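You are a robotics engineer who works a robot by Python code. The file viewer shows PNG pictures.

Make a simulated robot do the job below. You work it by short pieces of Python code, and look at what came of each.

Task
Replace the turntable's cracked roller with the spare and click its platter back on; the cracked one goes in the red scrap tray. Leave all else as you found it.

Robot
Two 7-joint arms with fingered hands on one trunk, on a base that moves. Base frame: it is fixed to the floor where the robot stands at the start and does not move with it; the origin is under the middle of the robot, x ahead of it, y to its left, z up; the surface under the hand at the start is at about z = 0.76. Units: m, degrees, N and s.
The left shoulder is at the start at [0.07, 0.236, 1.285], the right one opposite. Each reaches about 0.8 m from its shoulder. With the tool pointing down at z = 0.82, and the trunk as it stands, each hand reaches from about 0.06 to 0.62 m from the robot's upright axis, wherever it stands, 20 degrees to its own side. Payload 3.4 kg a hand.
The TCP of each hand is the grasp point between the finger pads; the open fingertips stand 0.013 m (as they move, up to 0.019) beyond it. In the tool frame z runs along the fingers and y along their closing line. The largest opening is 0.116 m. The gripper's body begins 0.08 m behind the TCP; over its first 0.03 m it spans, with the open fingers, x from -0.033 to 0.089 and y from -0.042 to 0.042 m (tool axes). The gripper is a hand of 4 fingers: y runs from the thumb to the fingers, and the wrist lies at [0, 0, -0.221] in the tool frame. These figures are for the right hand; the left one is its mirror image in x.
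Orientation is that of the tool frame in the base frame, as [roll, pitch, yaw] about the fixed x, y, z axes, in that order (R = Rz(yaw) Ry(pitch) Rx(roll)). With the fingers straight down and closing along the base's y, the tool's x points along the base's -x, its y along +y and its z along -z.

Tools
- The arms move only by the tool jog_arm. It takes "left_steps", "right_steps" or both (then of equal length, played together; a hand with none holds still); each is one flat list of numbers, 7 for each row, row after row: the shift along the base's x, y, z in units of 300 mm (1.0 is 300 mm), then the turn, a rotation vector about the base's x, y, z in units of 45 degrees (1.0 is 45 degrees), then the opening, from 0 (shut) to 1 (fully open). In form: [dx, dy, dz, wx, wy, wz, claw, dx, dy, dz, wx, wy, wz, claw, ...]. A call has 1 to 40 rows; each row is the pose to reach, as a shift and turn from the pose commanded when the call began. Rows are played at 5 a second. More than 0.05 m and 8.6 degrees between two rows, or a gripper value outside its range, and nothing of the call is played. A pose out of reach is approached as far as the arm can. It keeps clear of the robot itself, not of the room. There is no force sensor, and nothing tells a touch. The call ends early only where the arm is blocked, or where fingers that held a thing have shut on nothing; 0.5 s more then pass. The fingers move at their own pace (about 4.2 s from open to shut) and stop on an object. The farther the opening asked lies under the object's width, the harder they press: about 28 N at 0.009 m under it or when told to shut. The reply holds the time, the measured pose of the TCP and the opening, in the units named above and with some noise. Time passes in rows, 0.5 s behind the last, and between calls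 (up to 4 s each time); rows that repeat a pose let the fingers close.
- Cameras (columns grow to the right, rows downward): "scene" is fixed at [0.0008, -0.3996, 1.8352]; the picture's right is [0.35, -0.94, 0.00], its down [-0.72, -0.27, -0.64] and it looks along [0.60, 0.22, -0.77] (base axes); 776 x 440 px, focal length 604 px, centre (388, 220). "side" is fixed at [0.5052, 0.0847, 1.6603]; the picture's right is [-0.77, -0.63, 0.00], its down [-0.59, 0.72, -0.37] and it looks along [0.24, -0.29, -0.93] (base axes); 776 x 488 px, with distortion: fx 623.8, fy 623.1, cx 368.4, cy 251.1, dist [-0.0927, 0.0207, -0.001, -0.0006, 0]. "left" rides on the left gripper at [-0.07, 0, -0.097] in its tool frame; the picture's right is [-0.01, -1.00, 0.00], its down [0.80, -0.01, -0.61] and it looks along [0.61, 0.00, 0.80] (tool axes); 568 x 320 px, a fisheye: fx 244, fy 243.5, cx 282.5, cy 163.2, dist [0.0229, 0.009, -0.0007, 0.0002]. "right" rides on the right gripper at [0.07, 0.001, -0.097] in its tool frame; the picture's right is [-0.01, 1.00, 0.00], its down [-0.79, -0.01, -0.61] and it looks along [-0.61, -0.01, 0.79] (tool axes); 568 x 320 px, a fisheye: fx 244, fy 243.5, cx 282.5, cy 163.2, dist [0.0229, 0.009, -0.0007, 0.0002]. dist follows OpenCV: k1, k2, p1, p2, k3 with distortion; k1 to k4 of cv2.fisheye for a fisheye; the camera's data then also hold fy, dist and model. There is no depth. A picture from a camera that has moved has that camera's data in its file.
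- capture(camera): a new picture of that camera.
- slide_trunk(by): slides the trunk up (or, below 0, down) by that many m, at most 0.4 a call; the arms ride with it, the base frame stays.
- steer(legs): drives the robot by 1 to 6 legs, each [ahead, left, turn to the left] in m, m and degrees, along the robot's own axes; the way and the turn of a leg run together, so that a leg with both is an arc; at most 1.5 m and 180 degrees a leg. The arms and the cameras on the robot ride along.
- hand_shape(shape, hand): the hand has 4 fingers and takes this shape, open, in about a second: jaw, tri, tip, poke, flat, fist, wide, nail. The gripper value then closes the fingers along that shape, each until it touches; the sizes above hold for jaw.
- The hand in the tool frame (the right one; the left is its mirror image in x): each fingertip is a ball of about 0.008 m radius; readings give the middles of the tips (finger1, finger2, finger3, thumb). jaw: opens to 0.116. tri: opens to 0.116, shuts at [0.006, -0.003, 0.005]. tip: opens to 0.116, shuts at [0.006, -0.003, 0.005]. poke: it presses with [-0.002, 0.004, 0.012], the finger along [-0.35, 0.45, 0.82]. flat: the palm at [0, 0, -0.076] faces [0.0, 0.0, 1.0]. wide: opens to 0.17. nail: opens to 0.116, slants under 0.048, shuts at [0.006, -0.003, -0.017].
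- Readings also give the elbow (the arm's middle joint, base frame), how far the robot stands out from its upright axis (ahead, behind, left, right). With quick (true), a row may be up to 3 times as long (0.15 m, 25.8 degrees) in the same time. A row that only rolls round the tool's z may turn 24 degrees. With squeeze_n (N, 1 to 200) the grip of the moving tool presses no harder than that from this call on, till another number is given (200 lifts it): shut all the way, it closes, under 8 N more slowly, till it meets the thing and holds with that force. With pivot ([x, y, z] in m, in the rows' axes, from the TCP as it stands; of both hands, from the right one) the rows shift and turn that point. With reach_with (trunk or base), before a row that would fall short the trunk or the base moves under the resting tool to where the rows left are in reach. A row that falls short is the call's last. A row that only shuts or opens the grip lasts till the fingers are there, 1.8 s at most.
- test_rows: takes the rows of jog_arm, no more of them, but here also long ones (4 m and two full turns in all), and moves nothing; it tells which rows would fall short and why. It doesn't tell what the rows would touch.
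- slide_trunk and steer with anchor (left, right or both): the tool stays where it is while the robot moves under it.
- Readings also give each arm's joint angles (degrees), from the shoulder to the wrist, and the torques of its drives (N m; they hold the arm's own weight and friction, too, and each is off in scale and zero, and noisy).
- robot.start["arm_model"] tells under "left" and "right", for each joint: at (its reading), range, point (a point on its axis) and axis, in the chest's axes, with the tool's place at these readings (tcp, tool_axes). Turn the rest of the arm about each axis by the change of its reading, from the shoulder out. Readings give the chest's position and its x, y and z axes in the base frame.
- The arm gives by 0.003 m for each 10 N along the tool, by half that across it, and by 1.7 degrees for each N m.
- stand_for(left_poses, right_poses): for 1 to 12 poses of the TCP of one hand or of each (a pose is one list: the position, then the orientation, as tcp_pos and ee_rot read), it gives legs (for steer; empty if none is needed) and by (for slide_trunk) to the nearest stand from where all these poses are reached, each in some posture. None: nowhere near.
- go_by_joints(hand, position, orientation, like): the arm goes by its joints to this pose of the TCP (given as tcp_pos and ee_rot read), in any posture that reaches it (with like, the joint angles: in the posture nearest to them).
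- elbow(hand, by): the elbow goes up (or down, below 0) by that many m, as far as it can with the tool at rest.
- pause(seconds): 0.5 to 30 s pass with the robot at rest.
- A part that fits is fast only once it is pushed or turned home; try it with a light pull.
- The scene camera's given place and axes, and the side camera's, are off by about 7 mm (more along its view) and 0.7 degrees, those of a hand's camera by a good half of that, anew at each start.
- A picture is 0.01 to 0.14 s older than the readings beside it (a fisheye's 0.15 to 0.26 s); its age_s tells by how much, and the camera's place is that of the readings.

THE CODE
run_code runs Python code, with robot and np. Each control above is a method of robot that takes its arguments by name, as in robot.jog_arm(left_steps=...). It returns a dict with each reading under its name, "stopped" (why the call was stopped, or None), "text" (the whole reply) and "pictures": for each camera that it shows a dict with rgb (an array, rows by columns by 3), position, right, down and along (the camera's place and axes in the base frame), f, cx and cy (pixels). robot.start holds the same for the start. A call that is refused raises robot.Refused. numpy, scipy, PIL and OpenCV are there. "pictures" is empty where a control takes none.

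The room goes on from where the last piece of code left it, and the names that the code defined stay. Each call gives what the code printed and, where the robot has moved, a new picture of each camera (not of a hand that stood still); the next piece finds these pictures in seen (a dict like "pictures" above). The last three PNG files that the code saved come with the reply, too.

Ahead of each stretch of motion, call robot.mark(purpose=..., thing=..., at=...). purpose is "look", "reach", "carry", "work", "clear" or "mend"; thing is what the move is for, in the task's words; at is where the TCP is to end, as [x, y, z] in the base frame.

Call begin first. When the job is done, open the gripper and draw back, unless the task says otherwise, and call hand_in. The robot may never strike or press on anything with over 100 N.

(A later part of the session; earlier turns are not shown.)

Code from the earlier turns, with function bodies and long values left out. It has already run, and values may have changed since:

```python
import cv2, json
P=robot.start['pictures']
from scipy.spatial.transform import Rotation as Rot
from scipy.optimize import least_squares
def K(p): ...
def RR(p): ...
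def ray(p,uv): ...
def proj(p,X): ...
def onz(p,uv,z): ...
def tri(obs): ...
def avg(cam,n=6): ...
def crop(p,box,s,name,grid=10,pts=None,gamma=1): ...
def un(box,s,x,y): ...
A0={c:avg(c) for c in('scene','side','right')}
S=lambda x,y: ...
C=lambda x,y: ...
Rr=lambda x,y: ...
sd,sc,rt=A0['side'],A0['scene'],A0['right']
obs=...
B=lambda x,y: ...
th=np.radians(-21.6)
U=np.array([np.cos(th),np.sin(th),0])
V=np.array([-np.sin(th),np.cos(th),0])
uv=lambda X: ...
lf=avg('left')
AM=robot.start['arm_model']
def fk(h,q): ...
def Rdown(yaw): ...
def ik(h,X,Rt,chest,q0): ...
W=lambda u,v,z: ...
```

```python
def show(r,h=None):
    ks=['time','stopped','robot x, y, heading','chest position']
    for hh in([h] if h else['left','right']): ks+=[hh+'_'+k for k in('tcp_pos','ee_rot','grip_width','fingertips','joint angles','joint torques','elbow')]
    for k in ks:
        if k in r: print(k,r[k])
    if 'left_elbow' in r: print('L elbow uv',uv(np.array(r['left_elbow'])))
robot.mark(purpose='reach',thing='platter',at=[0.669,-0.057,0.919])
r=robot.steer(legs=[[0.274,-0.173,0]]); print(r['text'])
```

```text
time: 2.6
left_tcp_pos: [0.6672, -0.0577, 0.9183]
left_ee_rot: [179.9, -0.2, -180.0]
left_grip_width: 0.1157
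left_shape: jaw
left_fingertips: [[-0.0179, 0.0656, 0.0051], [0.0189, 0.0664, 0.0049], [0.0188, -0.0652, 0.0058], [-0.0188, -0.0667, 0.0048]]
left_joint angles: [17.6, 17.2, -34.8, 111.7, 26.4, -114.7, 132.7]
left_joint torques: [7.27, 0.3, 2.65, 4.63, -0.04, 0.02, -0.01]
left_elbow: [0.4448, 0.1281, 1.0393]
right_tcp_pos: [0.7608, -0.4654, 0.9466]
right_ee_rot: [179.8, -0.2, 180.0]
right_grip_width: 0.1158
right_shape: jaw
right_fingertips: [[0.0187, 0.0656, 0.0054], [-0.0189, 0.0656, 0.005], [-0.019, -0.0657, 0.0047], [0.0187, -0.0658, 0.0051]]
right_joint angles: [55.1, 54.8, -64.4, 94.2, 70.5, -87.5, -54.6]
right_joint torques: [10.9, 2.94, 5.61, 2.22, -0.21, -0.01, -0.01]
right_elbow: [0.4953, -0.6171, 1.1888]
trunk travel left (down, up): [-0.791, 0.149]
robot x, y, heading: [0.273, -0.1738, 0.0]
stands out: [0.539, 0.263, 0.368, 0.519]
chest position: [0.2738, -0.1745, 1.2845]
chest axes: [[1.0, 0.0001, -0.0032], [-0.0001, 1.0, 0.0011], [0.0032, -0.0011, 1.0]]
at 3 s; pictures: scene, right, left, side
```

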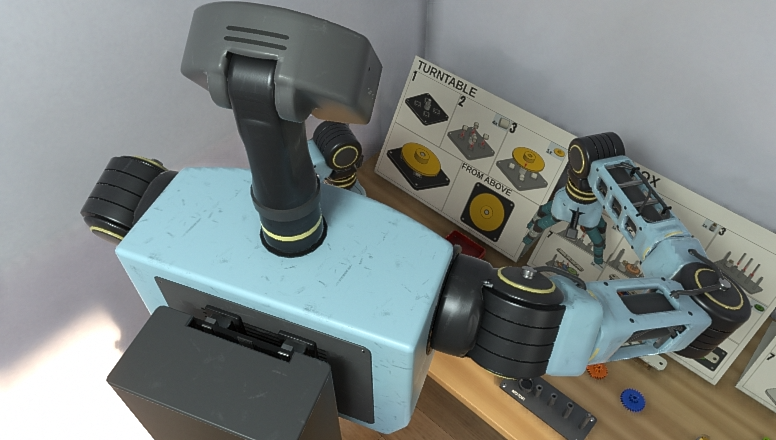

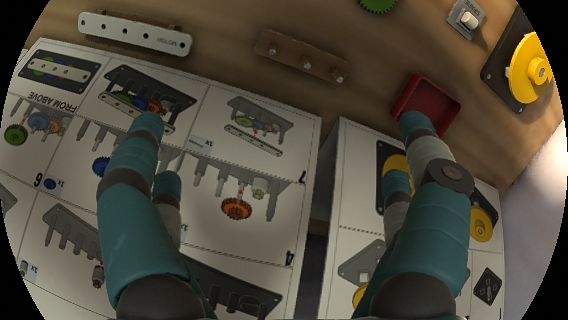

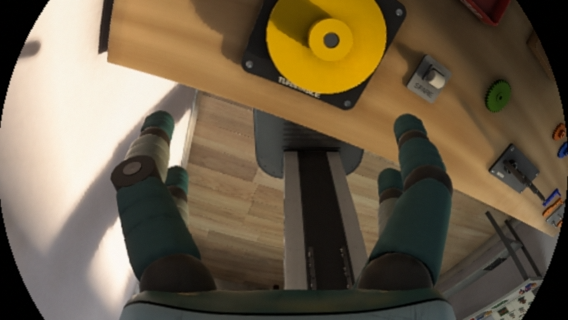

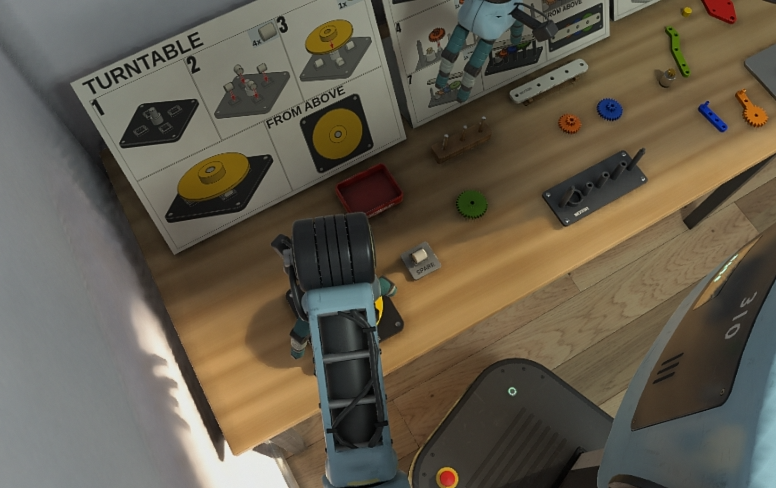

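```python
def avg(cam,n=6):
    rs=[robot.capture(camera=cam) for i in range(n)]
    ps=[r['pictures'][cam] for r in rs]
    p=dict(ps[-1]); p['rgb']=np.mean([q['rgb'].astype(float) for q in ps],0).round().astype(np.uint8)
    for k in('position','right','down','along'): p[k]=np.mean([q[k] for q in ps],0)
    p['cam']=cam; p['reads']=[{k:v for k,v in r.items() if k!='pictures'} for r in rs]
    return p
A1={c:avg(c) for c in('left','right')}
print(A1['left']['reads'][0]); print([q.get('left_tcp_pos') for q in A1['left']['reads']])
crop(A1['left'],(235,0,465,125),6,'a.png',gamma=.7)
crop(A1['right'],(430,0,568,125),8,'b.png',gamma=.7)
```

```text
{'stopped': None, 'text': 'taken', 'taken': ''}
[None, None, None, None, None, None]
at 3 s; pictures: a.png, b.png
```

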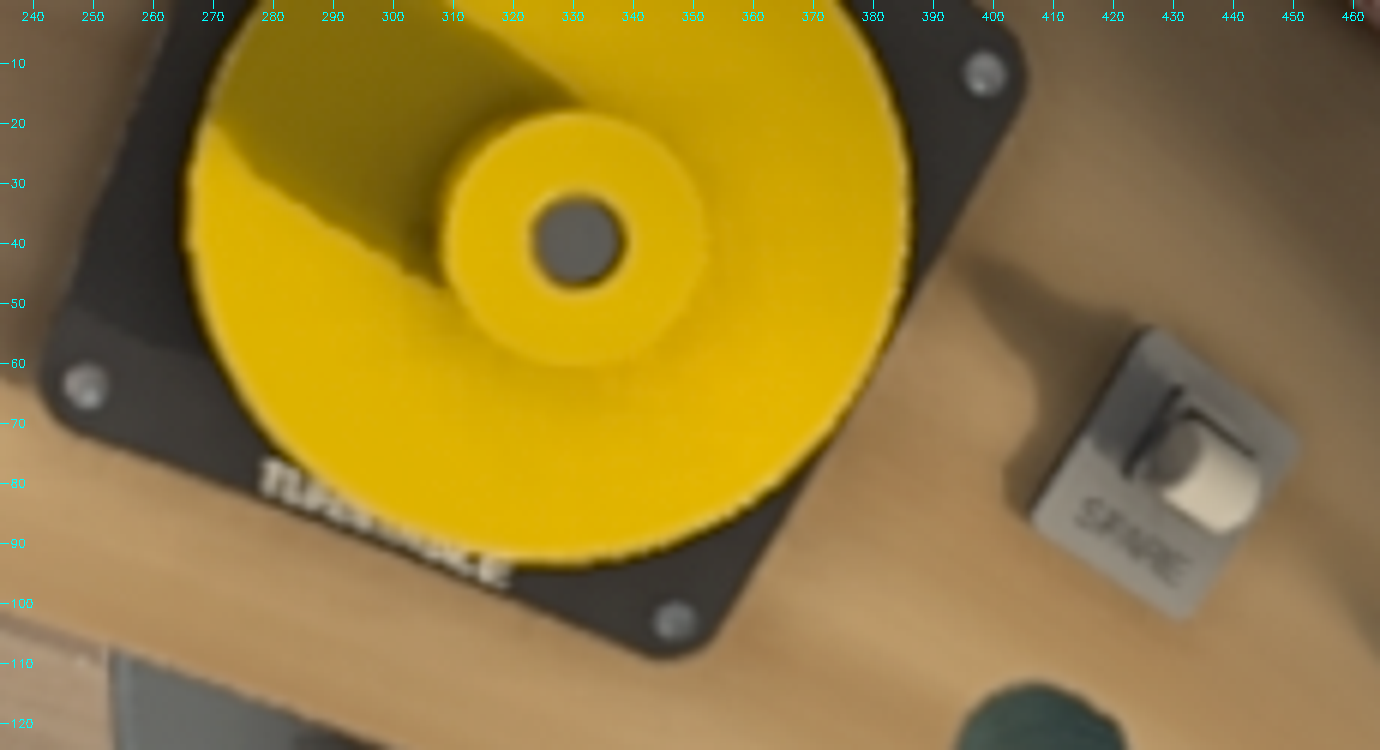

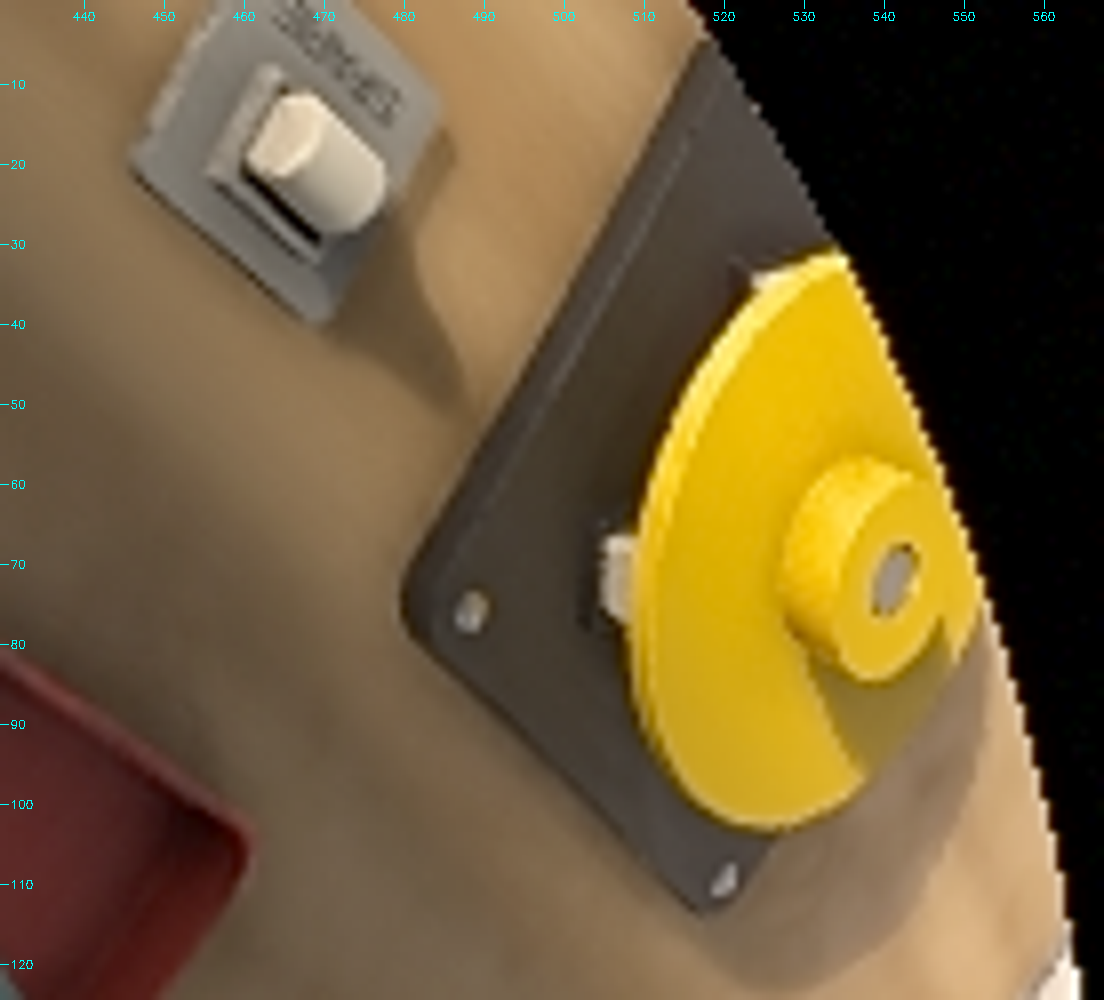

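```python
def Rof(r,h): return Rot.from_euler('xyz',r[h+'_ee_rot'],degrees=True).as_matrix()
def tipsW(r,h): return np.array(r[h+'_tcp_pos'])+np.array(r[h+'_fingertips'])@Rof(r,h).T
def ballpts(p,c,rad=.008,n=40):
    d=c-p['position']; D=np.linalg.norm(d); d/=D; a=np.cross(d,[0,1,0.01]);a/=np.linalg.norm(a);b=np.cross(d,a)
    rr=rad/np.sqrt(1-(rad/D)**2)
    return proj(p,[c+rr*(np.cos(t)*a+np.sin(t)*b) for t in np.linspace(0,2*np.pi,n)])
r1=r
for h,n in(('left','a.png'),('right','b.png')):
    p=A1[h]; print(h,(p['position']-r[h+'_tcp_pos'])@Rof(r,h), Rof(r,h).T@RR(p))
    crop(p,(120,95,450,215),4.5,n,pts=np.vstack([ballpts(p,c) for c in tipsW(r,h)]),gamma=.6)
print([robot.capture(camera='left')['pictures']['left']['position'] for i in range(4)])
```

```text
left [-0.0674  0.002  -0.0994] [[-0.009   0.7952  0.6063]
 [-1.     -0.007  -0.0056]
 [-0.0002 -0.6063  0.7952]]
right [ 0.0691  0.0016 -0.0984] [[-0.0071 -0.7945 -0.6072]
 [ 1.     -0.0046 -0.0057]
 [ 0.0018 -0.6072  0.7945]]
[array([ 0.7349, -0.0559,  1.0175]), array([ 0.7349, -0.0559,  1.0175]), array([ 0.7349, -0.0559,  1.0175]), array([ 0.7349, -0.0559,  1.0175])]
at 3 s; pictures: a.png, b.png
```

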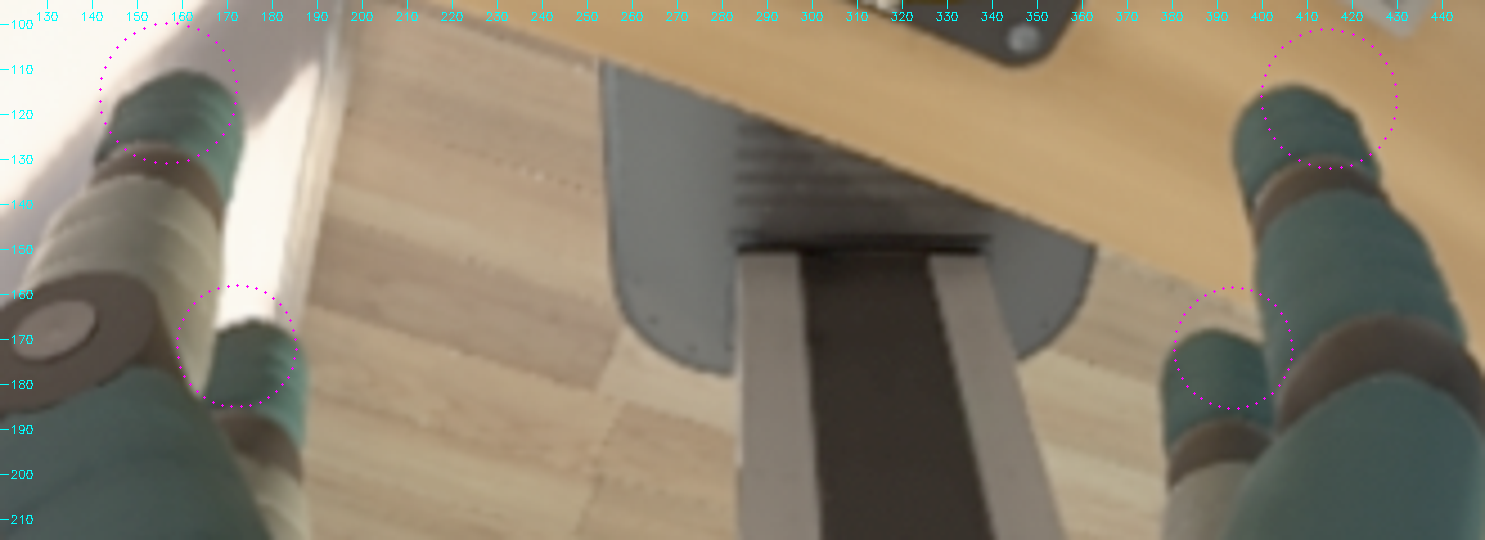

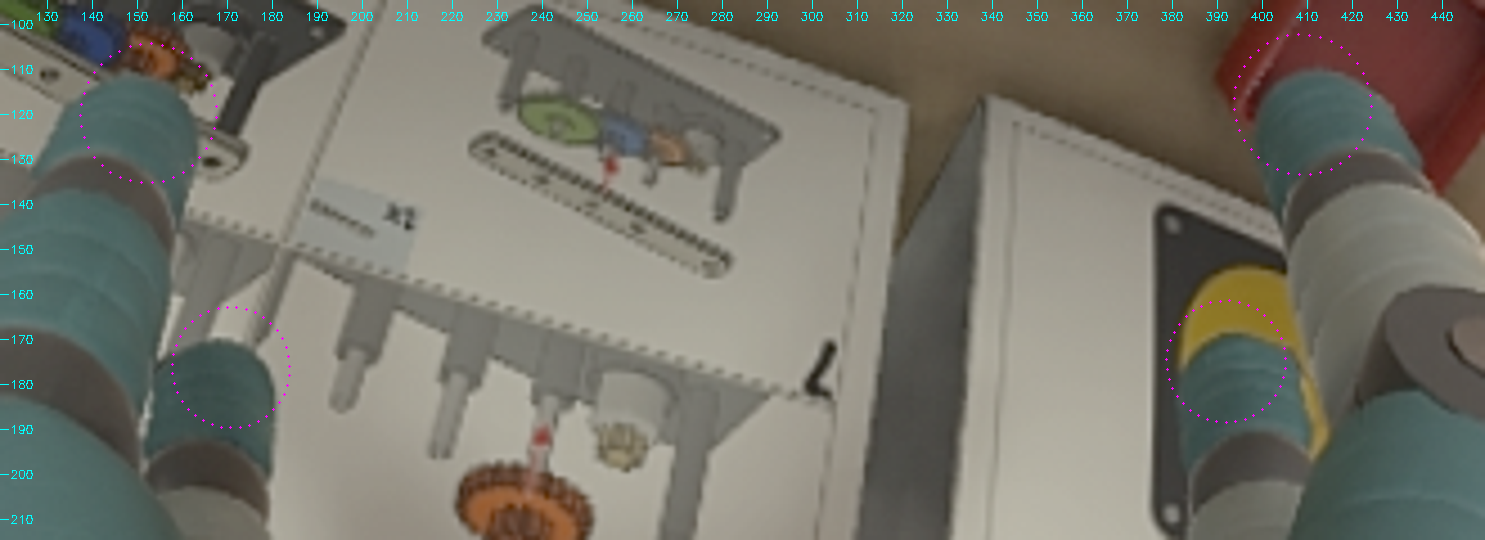

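```python
for k in A0: A0[k]['cam']=k
L1=lambda x,y:un((235,0),6,x,y); R1=lambda x,y:un((430,0),8,x,y)
l1,rr1=A1['left'],A1['right']
obs['post']+=[(l1,L1(578,242)),(rr1,R1(893,579))]
obs['sFL']+=[(l1,L1(86,386))]; obs['sFR']+=[(l1,L1(674,621))]
obs['sBR']+=[(l1,L1(985,73)),(rr1,R1(471,610))]; obs['sBL']+=[(rr1,R1(724,879))]
obs['spare']+=[(l1,L1(1206,475)),(rr1,R1(316,163))]
def blob(p,c,rad,fn):
    a=p['rgb'].astype(float); yy,xx=np.mgrid[:a.shape[0],:a.shape[1]]
    m=fn(a[...,0],a[...,1],a[...,2])&((xx-c[0])**2+(yy-c[1])**2<rad**2)
    hull=cv2.convexHull(np.c_[xx[m],yy[m]].astype(np.int32)); M=cv2.moments(hull); return (M['m10']/M['m00'],M['m01']/M['m00'])
gr=lambda r,g,b:g>r*1.1; bl=lambda r,g,b:b>r*1.3
obs['green']=[(p,blob(p,c,24,gr)) for p,c in[(sd,(471,203)),(rt,(236,183)),(l1,(498,96))]]
obs['blue']=[(p,blob(p,c,18,bl)) for p,c in[(sd,(609,109)),(rt,(67,146)),(sc,(632,399))]]
CAMS=['scene','side','left','right']; OFF={c:np.zeros(6) for c in CAMS}
def adj(p,o=None):
    o=OFF[p['cam']] if o is None else o
    q=dict(p); R=RR(p); q['position']=p['position']+R@o[:3]; R=R@Rot.from_rotvec(o[3:]).as_matrix()
    q['right'],q['down'],q['along']=R.T; return q
def BA(verbose=True):
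    names=list(obs); X0=np.concatenate([tri(obs[n])[0] for n in names])
    def f(x):
        o={c:x[6*i:6*i+6] for i,c in enumerate(CAMS)}; X=dict(zip(names,x[24:].reshape(-1,3))); res=[]
        for n in names:
            for p,q in obs[n]:
                s=.4 if p['cam'] in('scene','side') else np.hypot(.5,244*.0006/np.linalg.norm(X[n]-p['position']))
                res+=list((proj(adj(p,o[p['cam']]),X[n])[0]-q)/s)
        for c in CAMS:
            k=1 if c in('scene','side') else .55
            res+=list(o[c]/(k*np.array([.005,.005,.008,.009,.009,.009])))
        zs=np.array([X[n][2] for n in('sFL','sFR','sBR','sBL')]); res+=list((zs-zs.mean())/.0002)
        res+=list((np.mean([X[n] for n in('sFL','sFR','sBR','sBL')],0)-X['post'])[:2]/.0003)
        return np.array(res)
    s=least_squares(f,np.r_[np.zeros(24),X0],x_scale=.001); cov=np.sqrt(np.diag(np.linalg.inv(s.jac.T@s.jac)))
    for i,c in enumerate(CAMS): OFF[c]=s.x[6*i:6*i+6]; print(c,OFF[c],cov[6*i:6*i+6])
    X=dict(zip(names,s.x[24:].reshape(-1,3)))
    for i,n in enumerate(names): print(n,X[n],cov[24+3*i:27+3*i],[round(float(np.linalg.norm(proj(adj(p),X[n])[0]-q)),1) for p,q in obs[n]])
    print('chi',2*s.cost,len(s.fun)-len(s.x)); return X
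X=BA()
print(onz(l1,obs['post'][2][1],X['post'][2]))
```

```text
scene [-0.0006 -0.0003 -0.0073  0.0025 -0.0003  0.0009] [0.0045 0.0044 0.0058 0.0037 0.0037 0.0034]
side [-0.0033  0.      0.0007  0.0063 -0.002   0.0025] [0.0039 0.0041 0.0038 0.0046 0.0043 0.0036]
left [-0.0001 -0.0011 -0.0068  0.0005  0.0029  0.0017] [0.002  0.0023 0.0026 0.0046 0.0039 0.0039]
right [-0.0007 -0.0035 -0.0001  0.0051  0.01   -0.0017] [0.002  0.0023 0.0026 0.0038 0.0035 0.0025]
post [ 0.709 -0.098  0.805] [0.0024 0.0021 0.0029] [0.1, 0.0, 0.6, 0.2]
sFL [ 0.6764 -0.022   0.7703] [0.0024 0.0022 0.0028] [0.1, 0.1, 0.1]
sFR [ 0.6335 -0.1303  0.7704] [0.0024 0.0021 0.0028] [0.1, 0.3, 0.4, 0.2]
sBR [ 0.7416 -0.1738  0.7704] [0.0024 0.0022 0.0028] [0.0, 0.2, 0.2, 0.2, 0.3]
sBL [ 0.7846 -0.0656  0.7703] [0.0026 0.0022 0.0028] [0.1, 0.0, 0.4]
spare [ 0.6745 -0.2356  0.7727] [0.0024 0.0022 0.0027] [0.3, 0.2, 0.1, 0.5]
green [ 0.6655 -0.363   0.7637] [0.0025 0.0024 0.003 ] [0.1, 0.3, 0.3]
blue [ 0.5842 -0.6637  0.7688] [0.003  0.0039 0.0042] [0.2, 0.5, 0.0]
chi 17.90035544710785 40
[ 0.7041 -0.0968  0.805 ]
at 3 s; pictures: none, as the robot has not moved
```

```python
FIX=[]
for h,qs in(('left',[(158.8,125),(175.5,178.5),(390.3,180.5),(408,128.3)]),('right',[(413.3,125.3),(394.5,182.2),(167.5,183.2),(149,126.3)])):
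    for rd,p in((r1,A1[h]),(robot.start,dict(P[h],cam=h))):
        FIX+=[(p,c,q,2.) for c,q in zip(tipsW(rd,h),qs)]
EXTRA=lambda X:[]
def BA(verbose=True):
    names=list(obs); X0=np.concatenate([tri(obs[n])[0] for n in names])
    def f(x):
        o={c:x[6*i:6*i+6] for i,c in enumerate(CAMS)}; X=dict(zip(names,x[24:].reshape(-1,3))); res=[]; cache={}
        def aj(p):
            if id(p) not in cache: cache[id(p)]=adj(p,o[p['cam']])
            return cache[id(p)]
        for n in names:
            for p,q in obs[n]:
                s=.4 if p['cam'] in('scene','side') else np.hypot(.5,244*.0005/np.linalg.norm(X[n]-p['position']))
                res+=list((proj(aj(p),X[n])[0]-q)/s)
        for p,c,q,s in FIX: res+=list((proj(aj(p),c)[0]-q)/s)
        for c in CAMS:
            k=1 if c in('scene','side') else .55
            res+=list(o[c]/(k*np.array([.005,.005,.008,.009,.009,.009])))
        zs=np.array([X[n][2] for n in('sFL','sFR','sBR','sBL')]); res+=list((zs-zs.mean())/.0002)
        res+=list((np.mean([X[n] for n in('sFL','sFR','sBR','sBL')],0)-X['post'])[:2]/.0003)
        return np.array(res+EXTRA(X))
    s=least_squares(f,np.r_[np.zeros(24),X0],x_scale=.001); cov=np.sqrt(np.diag(np.linalg.inv(s.jac.T@s.jac)))
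    for i,c in enumerate(CAMS): OFF[c]=s.x[6*i:6*i+6]; print(c,OFF[c],cov[6*i:6*i+6])
    X=dict(zip(names,s.x[24:].reshape(-1,3)))
    for i,n in enumerate(names): print(n,X[n],cov[24+3*i:27+3*i],[round(float(np.linalg.norm(proj(adj(p),X[n])[0]-q)),1) for p,q in obs[n]])
    print('fix',[(proj(adj(p),c)[0]-q).round(1).tolist() for p,c,q,_ in FIX])
    print('chi',2*s.cost,len(s.fun)-len(s.x)); return X
X=BA()
def circ(c,rad,z=None,n=60):
    t=np.linspace(0,2*np.pi,n,endpoint=False); return np.c_[c[0]+rad*np.cos(t),c[1]+rad*np.sin(t),np.full(n,c[2] if z is None else z)]
c=X['post']; pts=np.vstack([circ(c,.019),circ(c,.019,c[2]-.014),circ(c,.056,c[2]-.014,120),circ(c,.0065,n=20)])
crop(l1,(235,0,465,125),6,'a.png',gamma=.7,pts=proj(adj(l1),pts))
crop(rr1,(470,20,568,120),10,'b.png',gamma=.7,pts=proj(adj(rr1),pts))
crop(sc,(320,220,430,310),10,'c.png',pts=proj(adj(sc),pts))
```

```text
scene [-0.0003 -0.0002 -0.0065  0.002  -0.0001 -0.0004] [0.0045 0.0044 0.0053 0.0034 0.0034 0.003 ]
side [-0.0032 -0.0001  0.0028  0.0062 -0.0036  0.0007] [0.0037 0.004  0.0031 0.0043 0.0039 0.0032]
left [-0.0001 -0.0037 -0.0054  0.0022  0.0036 -0.0006] [0.0007 0.0007 0.0008 0.0042 0.0033 0.003 ]
right [-0.0017 -0.0036  0.0039  0.0062  0.0114 -0.0021] [0.0006 0.0006 0.0007 0.0031 0.0029 0.002 ]
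post [ 0.7106 -0.098   0.8016] [0.0008 0.0007 0.0013] [0.1, 0.0, 0.6, 0.3]
sFL [ 0.6778 -0.022   0.7669] [0.0009 0.0007 0.0012] [0.1, 0.1, 0.2]
sFR [ 0.6351 -0.1305  0.7669] [0.0008 0.0007 0.0012] [0.1, 0.3, 0.2, 0.2]
sBR [ 0.7435 -0.1739  0.7669] [0.0008 0.0008 0.0012] [0.0, 0.2, 0.3, 0.2, 0.3]
sBL [ 0.7863 -0.0654  0.7669] [0.001  0.0009 0.0012] [0.2, 0.0, 0.4]
spare [ 0.6764 -0.236   0.7692] [0.0008 0.0008 0.0011] [0.2, 0.1, 0.1, 0.4]
green [ 0.6677 -0.3635  0.7601] [0.001  0.0012 0.0015] [0.1, 0.3, 0.3]
blue [ 0.587  -0.6655  0.7643] [0.0017 0.003  0.0028] [0.1, 0.4, 0.0]
fix [[1.9, -0.6], [-0.3, -0.8], [-1.3, -2.4], [1.5, -2.6], [0.1, 2.7], [-1.7, 2.0], [-2.3, 0.5], [0.7, 0.5], [-0.3, 0.2], [-0.1, 0.7], [0.3, 0.8], [-0.4, 0.1], [-0.9, -0.9], [-0.4, -0.4], [0.7, 0.2], [-0.1, -0.3]]
chi 32.713984617983144 72
at 3 s; pictures: a.png, b.png, c.png
```

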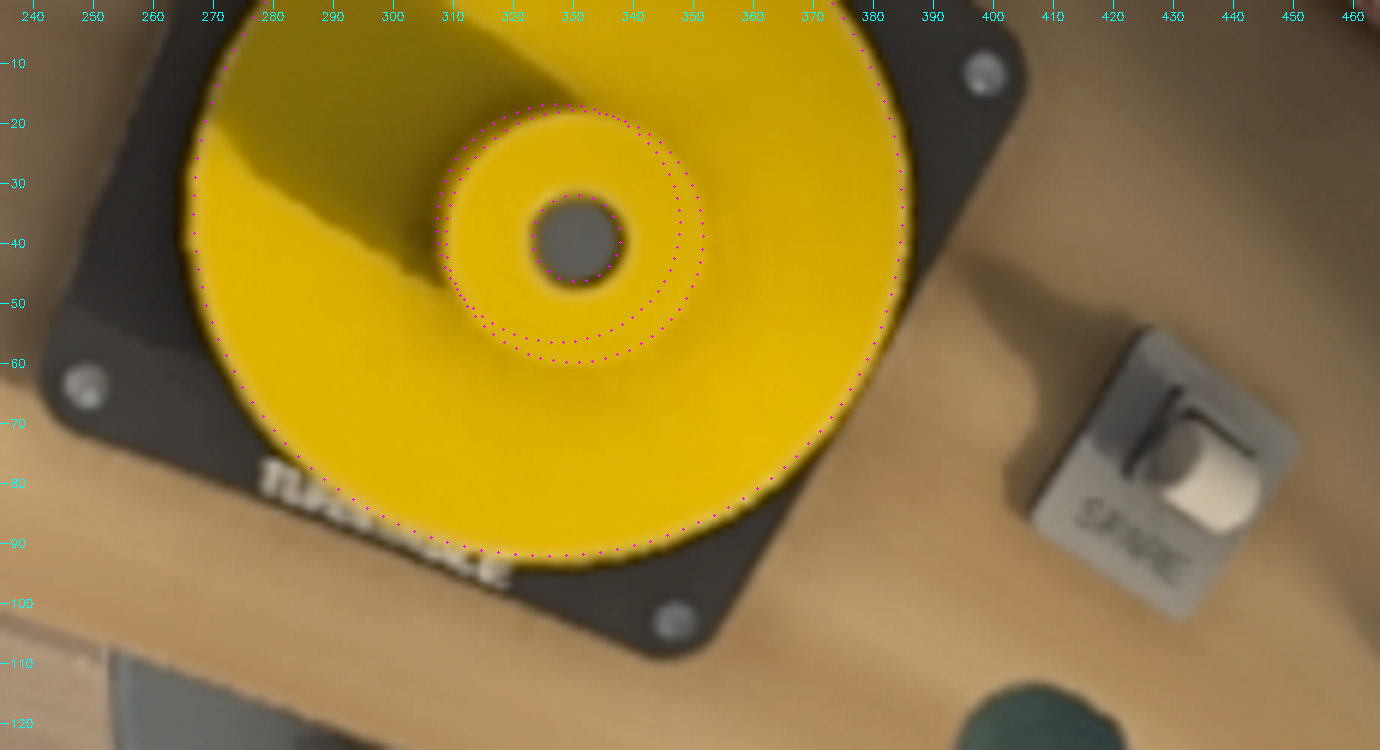

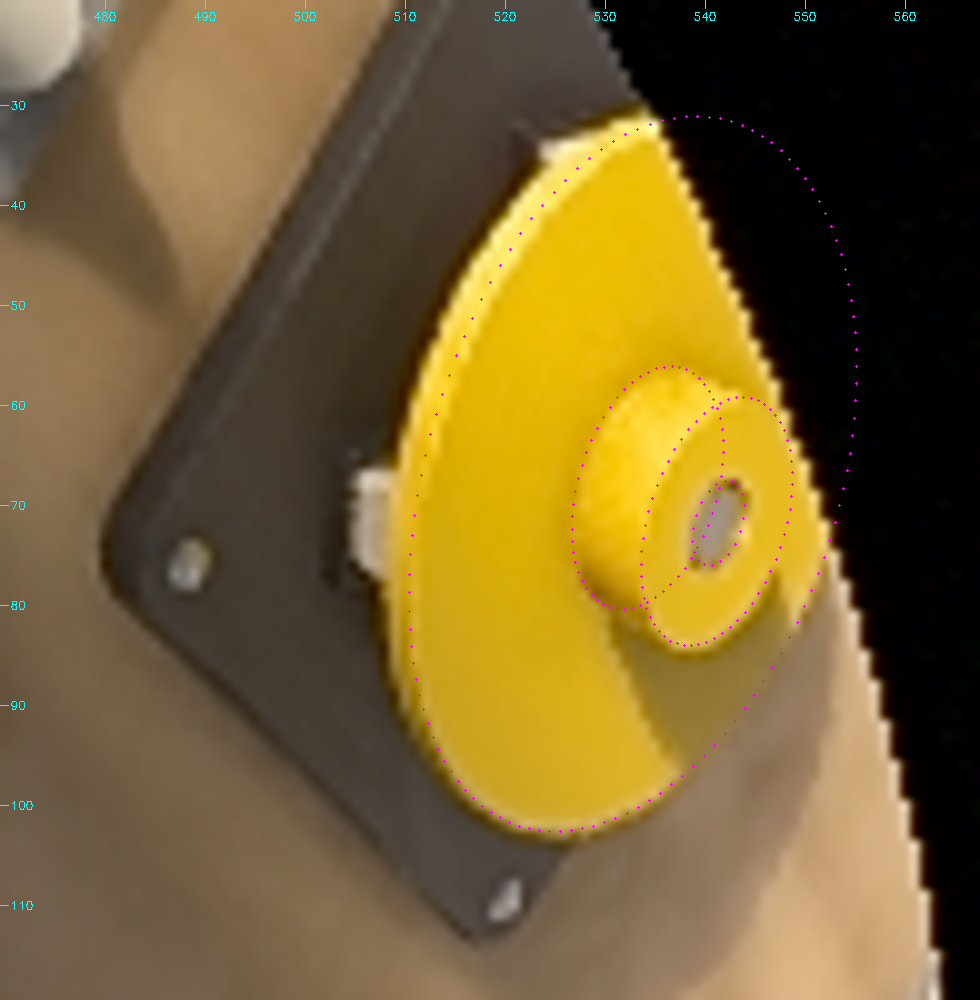

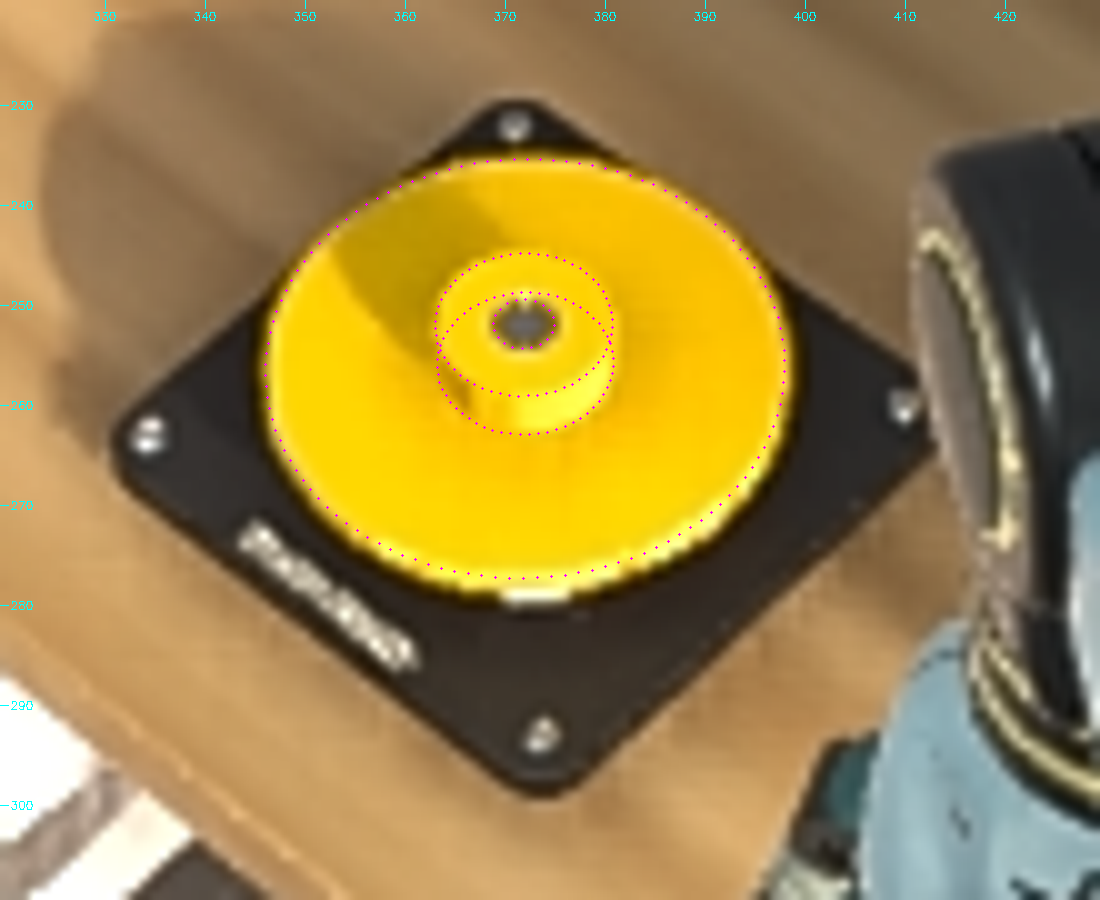

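```python
from scipy.interpolate import PchipInterpolator
CMD={h:dict(p=np.array(r1[h+'_tcp_pos']),R=Rdown(0),g=1.) for h in('left','right')}
def path(h,wps,speed=.03,rs=7.,nmin=2,n=None):
    # wps: list of (pos,R,opening m); smooth curve with eased ends
    c=CMD[h]; Q=[np.r_[0,0,0,0,0,0,c['g']]]
    for p,R,g in wps:
        Q.append(np.r_[np.array(p)-c['p'],Q[-1][3:6] if R is None else Rot.from_matrix(R@c['R'].T).as_rotvec(degrees=True),Q[-1][6] if g is None else g/.116])
    Q=np.array(Q); d=np.diff(Q,axis=0)
    L=np.maximum(np.maximum(np.linalg.norm(d[:,:3],axis=1)/speed,np.linalg.norm(d[:,3:6],axis=1)/rs),.3)
    s=np.r_[0,np.cumsum(L)]; n=n or max(nmin,int(np.ceil(s[-1]*1.25)))
    t=np.arange(1,n+1)/n; t=.5*t+.5*(3*t**2-2*t**3)
    return PchipInterpolator(s,Q)(t*s[-1])
def flat(Q):
    Q=Q/np.array([.3,.3,.3,45,45,45,1]); Q[:,6]=Q[:,6].clip(0,1); return [float(x) for x in Q.ravel()]
def play(rows,test=False,**kw):
    global last
    a={h+'_steps':flat(Q) for h,Q in rows.items()}
    if test: print(robot.test_rows(**a)['text']); return
    r=robot.jog_arm(**a,**kw); last=r
    for h,Q in rows.items():
        c=CMD[h]
        if r['stopped']: c['p']=np.array(r[h+'_tcp_pos']); c['R']=Rof(r,h); c['g']=Q[-1,6]; print('STOPPED',r['stopped'])
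        else: c['p']=c['p']+Q[-1,:3]; c['R']=Rot.from_rotvec(Q[-1,3:6],degrees=True).as_matrix()@c['R']; c['g']=Q[-1,6]
        print(h,'cmd',c['p'],'meas-cmd',np.array(r[h+'_tcp_pos'])-c['p'])
    return r
HUB=np.array([.710,-.098])
qr=path('right',[(W(.705,-.03,.87),Rdown(68.4),.04)])
ql=path('left',[([*HUB,.835],Rdown(0),.05)],n=len(qr))
print(len(qr)); play({'left':ql,'right':qr},test=True)
robot.mark(purpose='reach',thing='platter',at=[*HUB,.835])
r=robot.hand_shape(shape='tip',hand='right'); show(r,'right')
```

```text
13
every row is in reach
left fingertips at the last pose, as now bent (base frame): [[0.727, -0.03, 0.832], [0.689, -0.03, 0.832], [0.689, -0.162, 0.832], [0.727, -0.162, 0.831]]
right fingertips at the last pose, as now bent (base frame): [[0.574, -0.279, 0.866], [0.588, -0.244, 0.866], [0.711, -0.293, 0.866], [0.697, -0.328, 0.866]]
time 3.5
stopped None
robot x, y, heading [0.2731, -0.1738, 0.0]
chest position [0.2746, -0.1747, 1.2843]
right_tcp_pos [0.7601, -0.465, 0.9467]
right_ee_rot [179.8, -0.1, 180.0]
right_grip_width 0.1158
right_fingertips [[0.0187, 0.0656, 0.0054], [-0.0189, 0.0656, 0.005], [-0.019, -0.0657, 0.0047], [0.0187, -0.0658, 0.0051]]
right_joint angles [55.0, 54.8, -64.4, 94.3, 70.5, -87.5, -54.6]
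right_joint torques [11.2, 2.6, 5.44, 1.6, -0.2, -0.02, -0.09]
right_elbow [0.4947, -0.6186, 1.1935]
L elbow uv [0.3664 0.2828 1.0393]
at 4 s; pictures: scene, side
```

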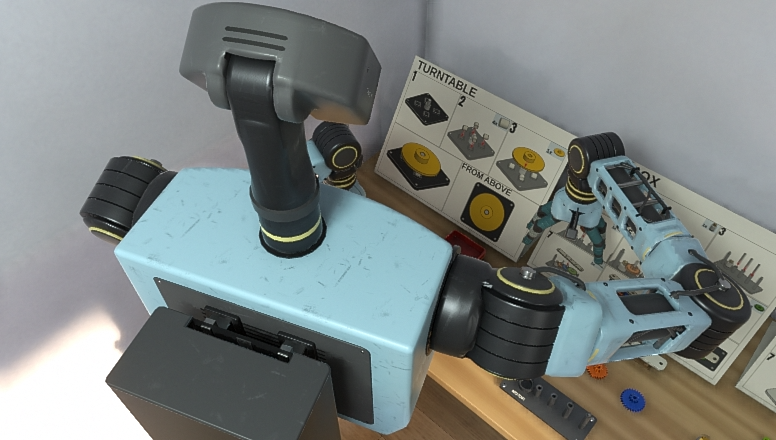

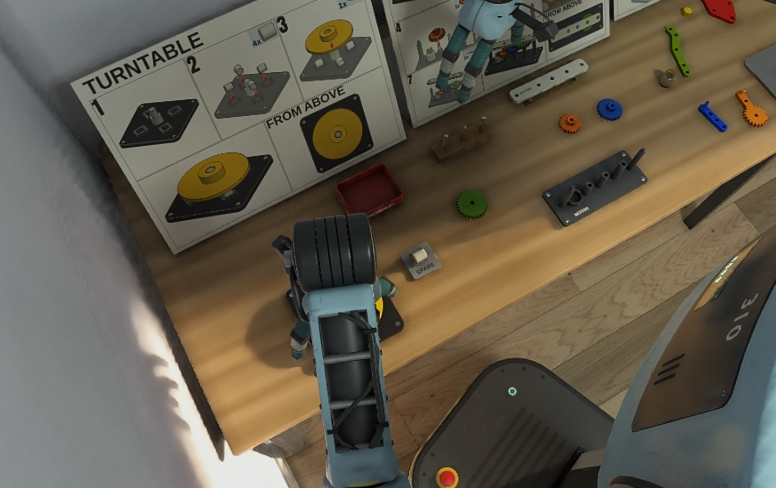

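```python
r=play({'left':ql,'right':qr}); show(r); r2=r
A2={c:avg(c) for c in('left','right')}
c=X['post']; pts=np.vstack([circ(c,.019),circ(c,.057,c[2]-.014,120),circ(c,.0065,n=20)])
for h,n in(('left','a.png'),('right','b.png')):
    p=adj(A2[h]); crop(p,(130,0,440,300),4,n,grid=20,pts=np.vstack([ballpts(p,c) for c in tipsW(r,h)]+[proj(p,pts)]),gamma=.7)
```

```text
left cmd [ 0.71  -0.098  0.835] meas-cmd [-0.003   0.0007  0.0019]
right cmd [ 0.6444 -0.2874  0.87  ] meas-cmd [-0.0016  0.0019  0.0017]
time 7.6
stopped None
robot x, y, heading [0.2731, -0.1738, 0.0]
chest position [0.2746, -0.1743, 1.2843]
left_tcp_pos [0.707, -0.0973, 0.8369]
left_ee_rot [179.9, -0.1, -180.0]
left_grip_width 0.049
left_fingertips [[-0.0187, 0.0318, 0.0042], [0.0186, 0.0323, 0.0041], [0.019, -0.0322, 0.004], [-0.0196, -0.032, 0.0042]]
left_joint angles [21.9, 9.0, -39.9, 87.5, 20.7, -98.8, 129.3]
left_joint torques [8.74, -1.29, 2.03, 4.7, -0.04, 0.19, -0.07]
left_elbow [0.4625, 0.0869, 1.0401]
right_tcp_pos [0.6428, -0.2855, 0.8717]
right_ee_rot [179.9, -0.2, -111.4]
right_grip_width 0.0402
right_fingertips [[0.0191, 0.0279, 0.0035], [-0.0192, 0.0278, 0.0043], [-0.0191, -0.0287, 0.0041], [0.0195, -0.0279, 0.0046]]
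right_joint angles [49.8, 39.5, -81.7, 110.8, 55.1, -84.4, -87.8]
right_joint torques [9.33, 0.55, 4.52, 3.33, -0.19, -0.03, -0.07]
right_elbow [0.5195, -0.5597, 1.1416]
L elbow uv [0.398  0.2511 1.0401]
at 8 s; pictures: scene, right, left, side, a.png, b.png
```

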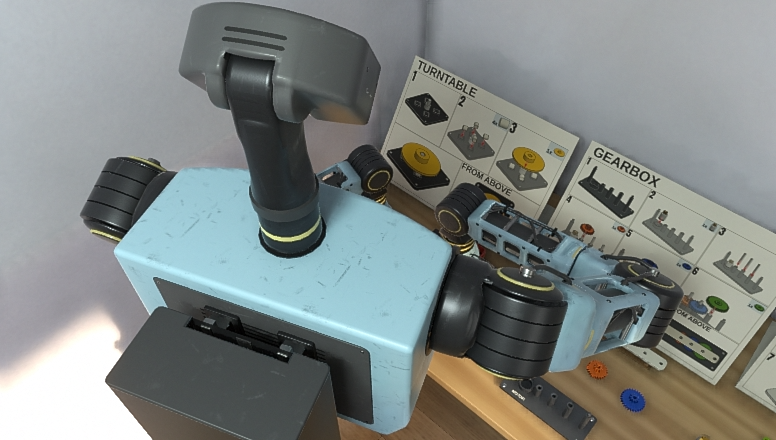

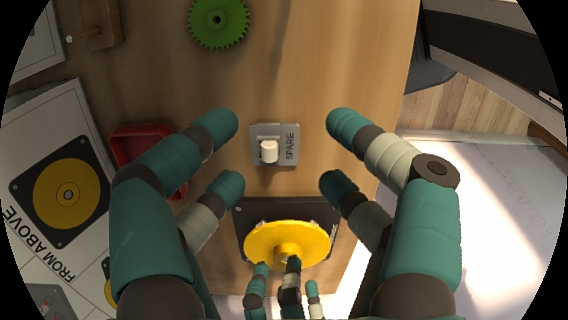

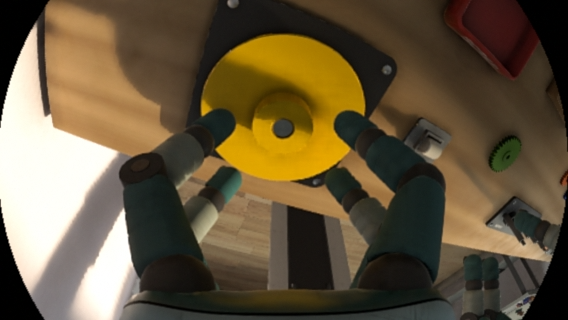

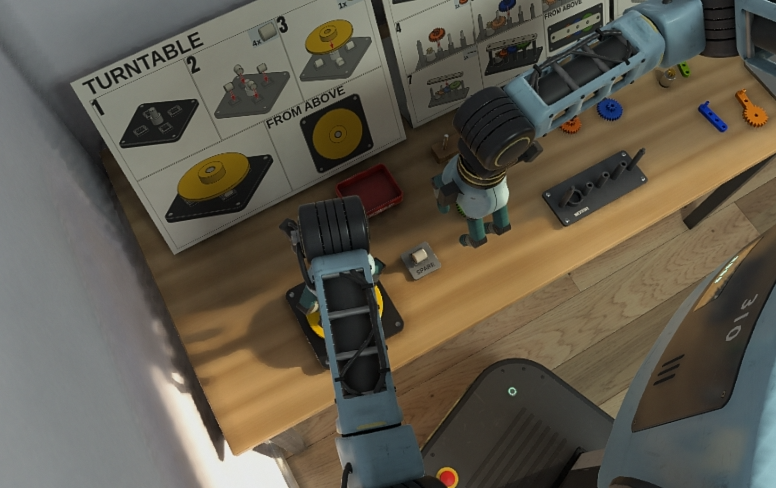

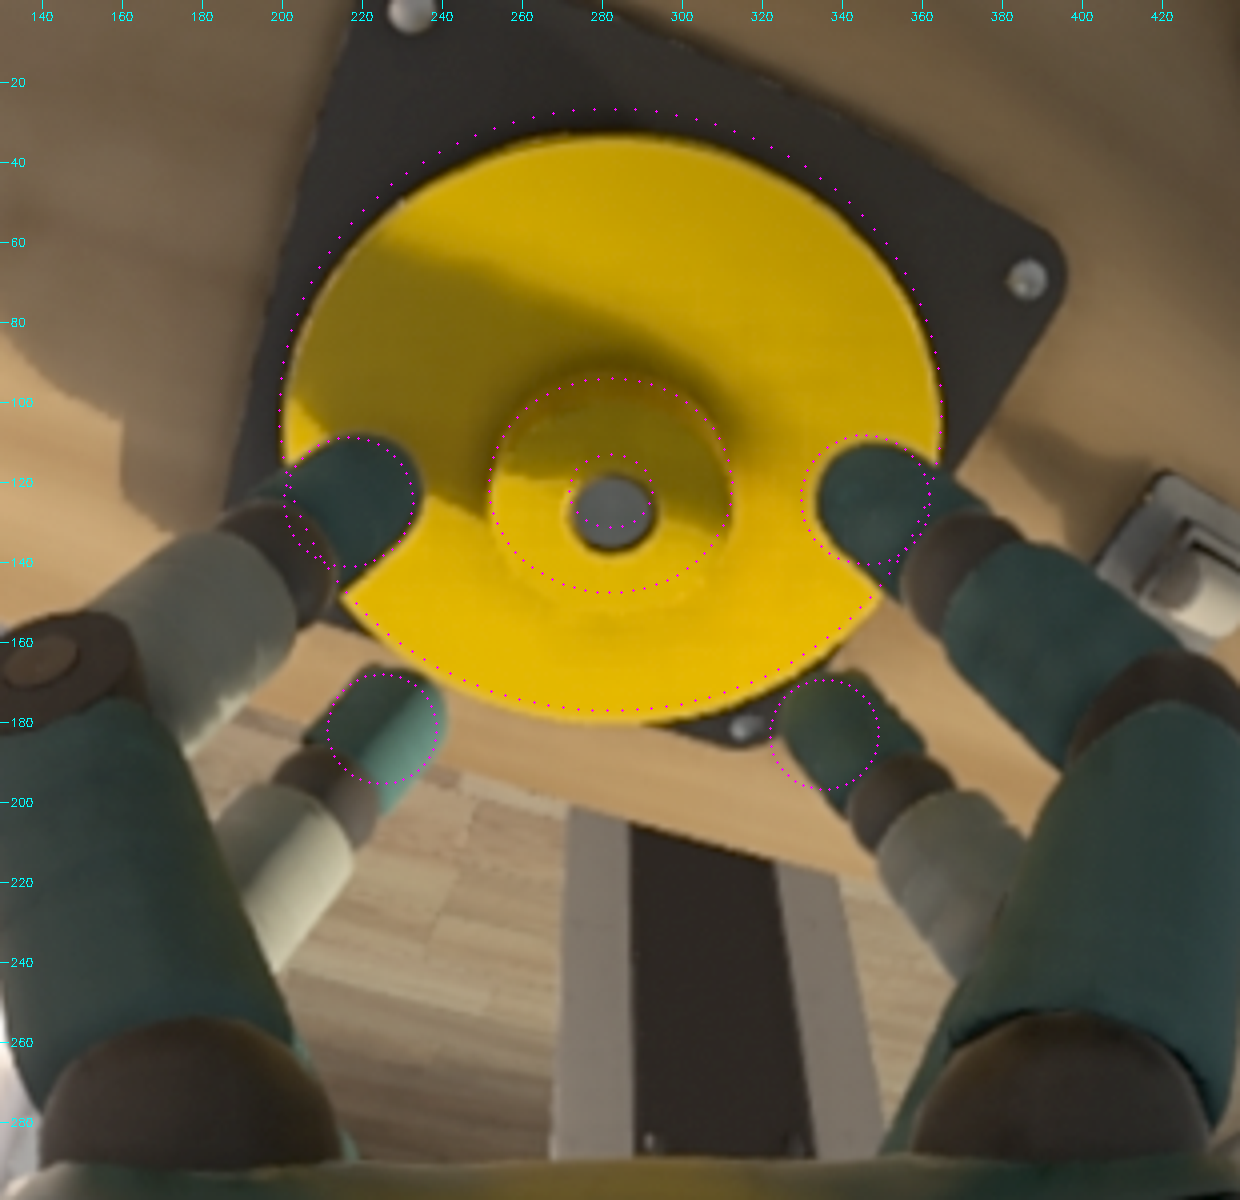

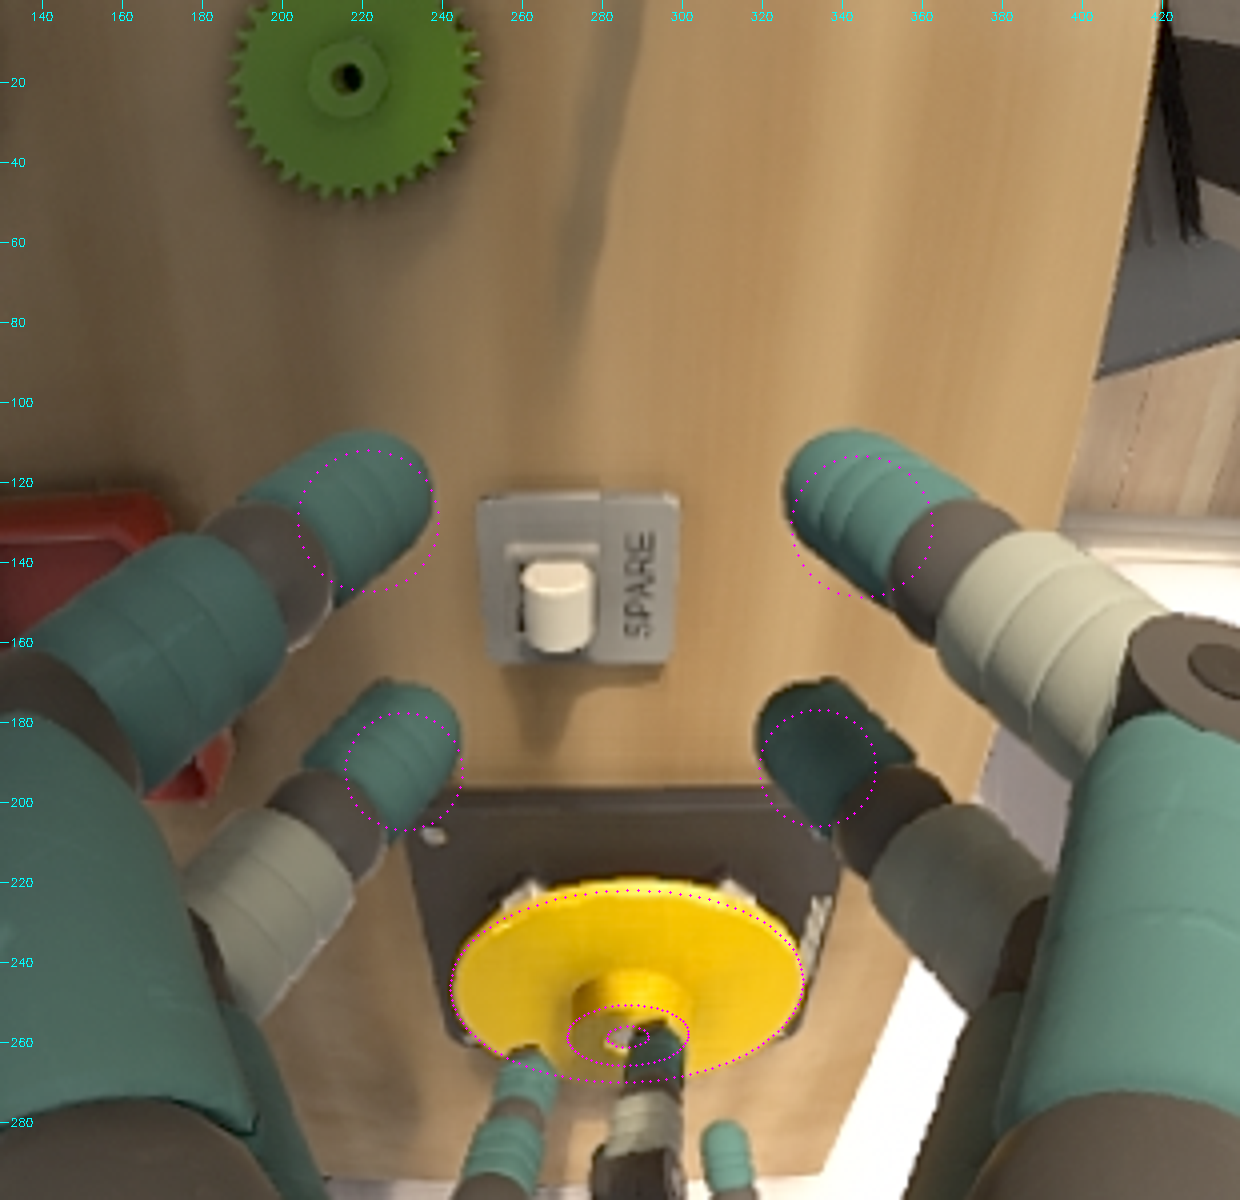

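```python
A2b={c:avg(c) for c in('left','right')}
for h in A2: print(A2[h]['position'],A2b[h]['position'],seen[h]['position'],A2[h]['along'],A2b[h]['along'],np.abs(A2[h]['rgb'].astype(float)-A2b[h]['rgb']).mean(), (A2b[h]['position']-r2[h+'_tcp_pos'])@Rof(r2,h))
print(robot.test_rows(left_steps=[0,0,0,0,0,0,.43],right_steps=[0,0,0,0,0,0,.345])['text'])
for h,n in(('left','a.png'),('right','b.png')):
    p=adj(A2b[h]); crop(p,(130,0,440,300),4,n,grid=20,pts=np.vstack([ballpts(p,c) for c in tipsW(r,h)]+[proj(p,pts)]),gamma=.7)
```

```text
[ 0.7757 -0.0973  0.9352] [ 0.7757 -0.0973  0.9352] [ 0.7757 -0.0973  0.9352] [-0.6079 -0.0048 -0.7939] [-0.6079 -0.0048 -0.7939] 0.6150271420187794 [-0.0685  0.0002 -0.0984]
[ 0.6164 -0.3519  0.9679] [ 0.6164 -0.3519  0.9679] [ 0.6164 -0.3519  0.9679] [ 0.2239  0.5621 -0.7962] [ 0.2239  0.5621 -0.7962] 2.366376907276995 [ 0.0718  0.0005 -0.0959]
every row is in reach
left fingertips at the last pose, as now bent (base frame): [[0.727, -0.064, 0.833], [0.689, -0.064, 0.833], [0.689, -0.128, 0.833], [0.727, -0.128, 0.832]]
right fingertips at the last pose, as now bent (base frame): [[0.61, -0.293, 0.867], [0.624, -0.258, 0.867], [0.676, -0.279, 0.867], [0.662, -0.314, 0.866]]
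at 8 s; pictures: scene, side, a.png, b.png
```

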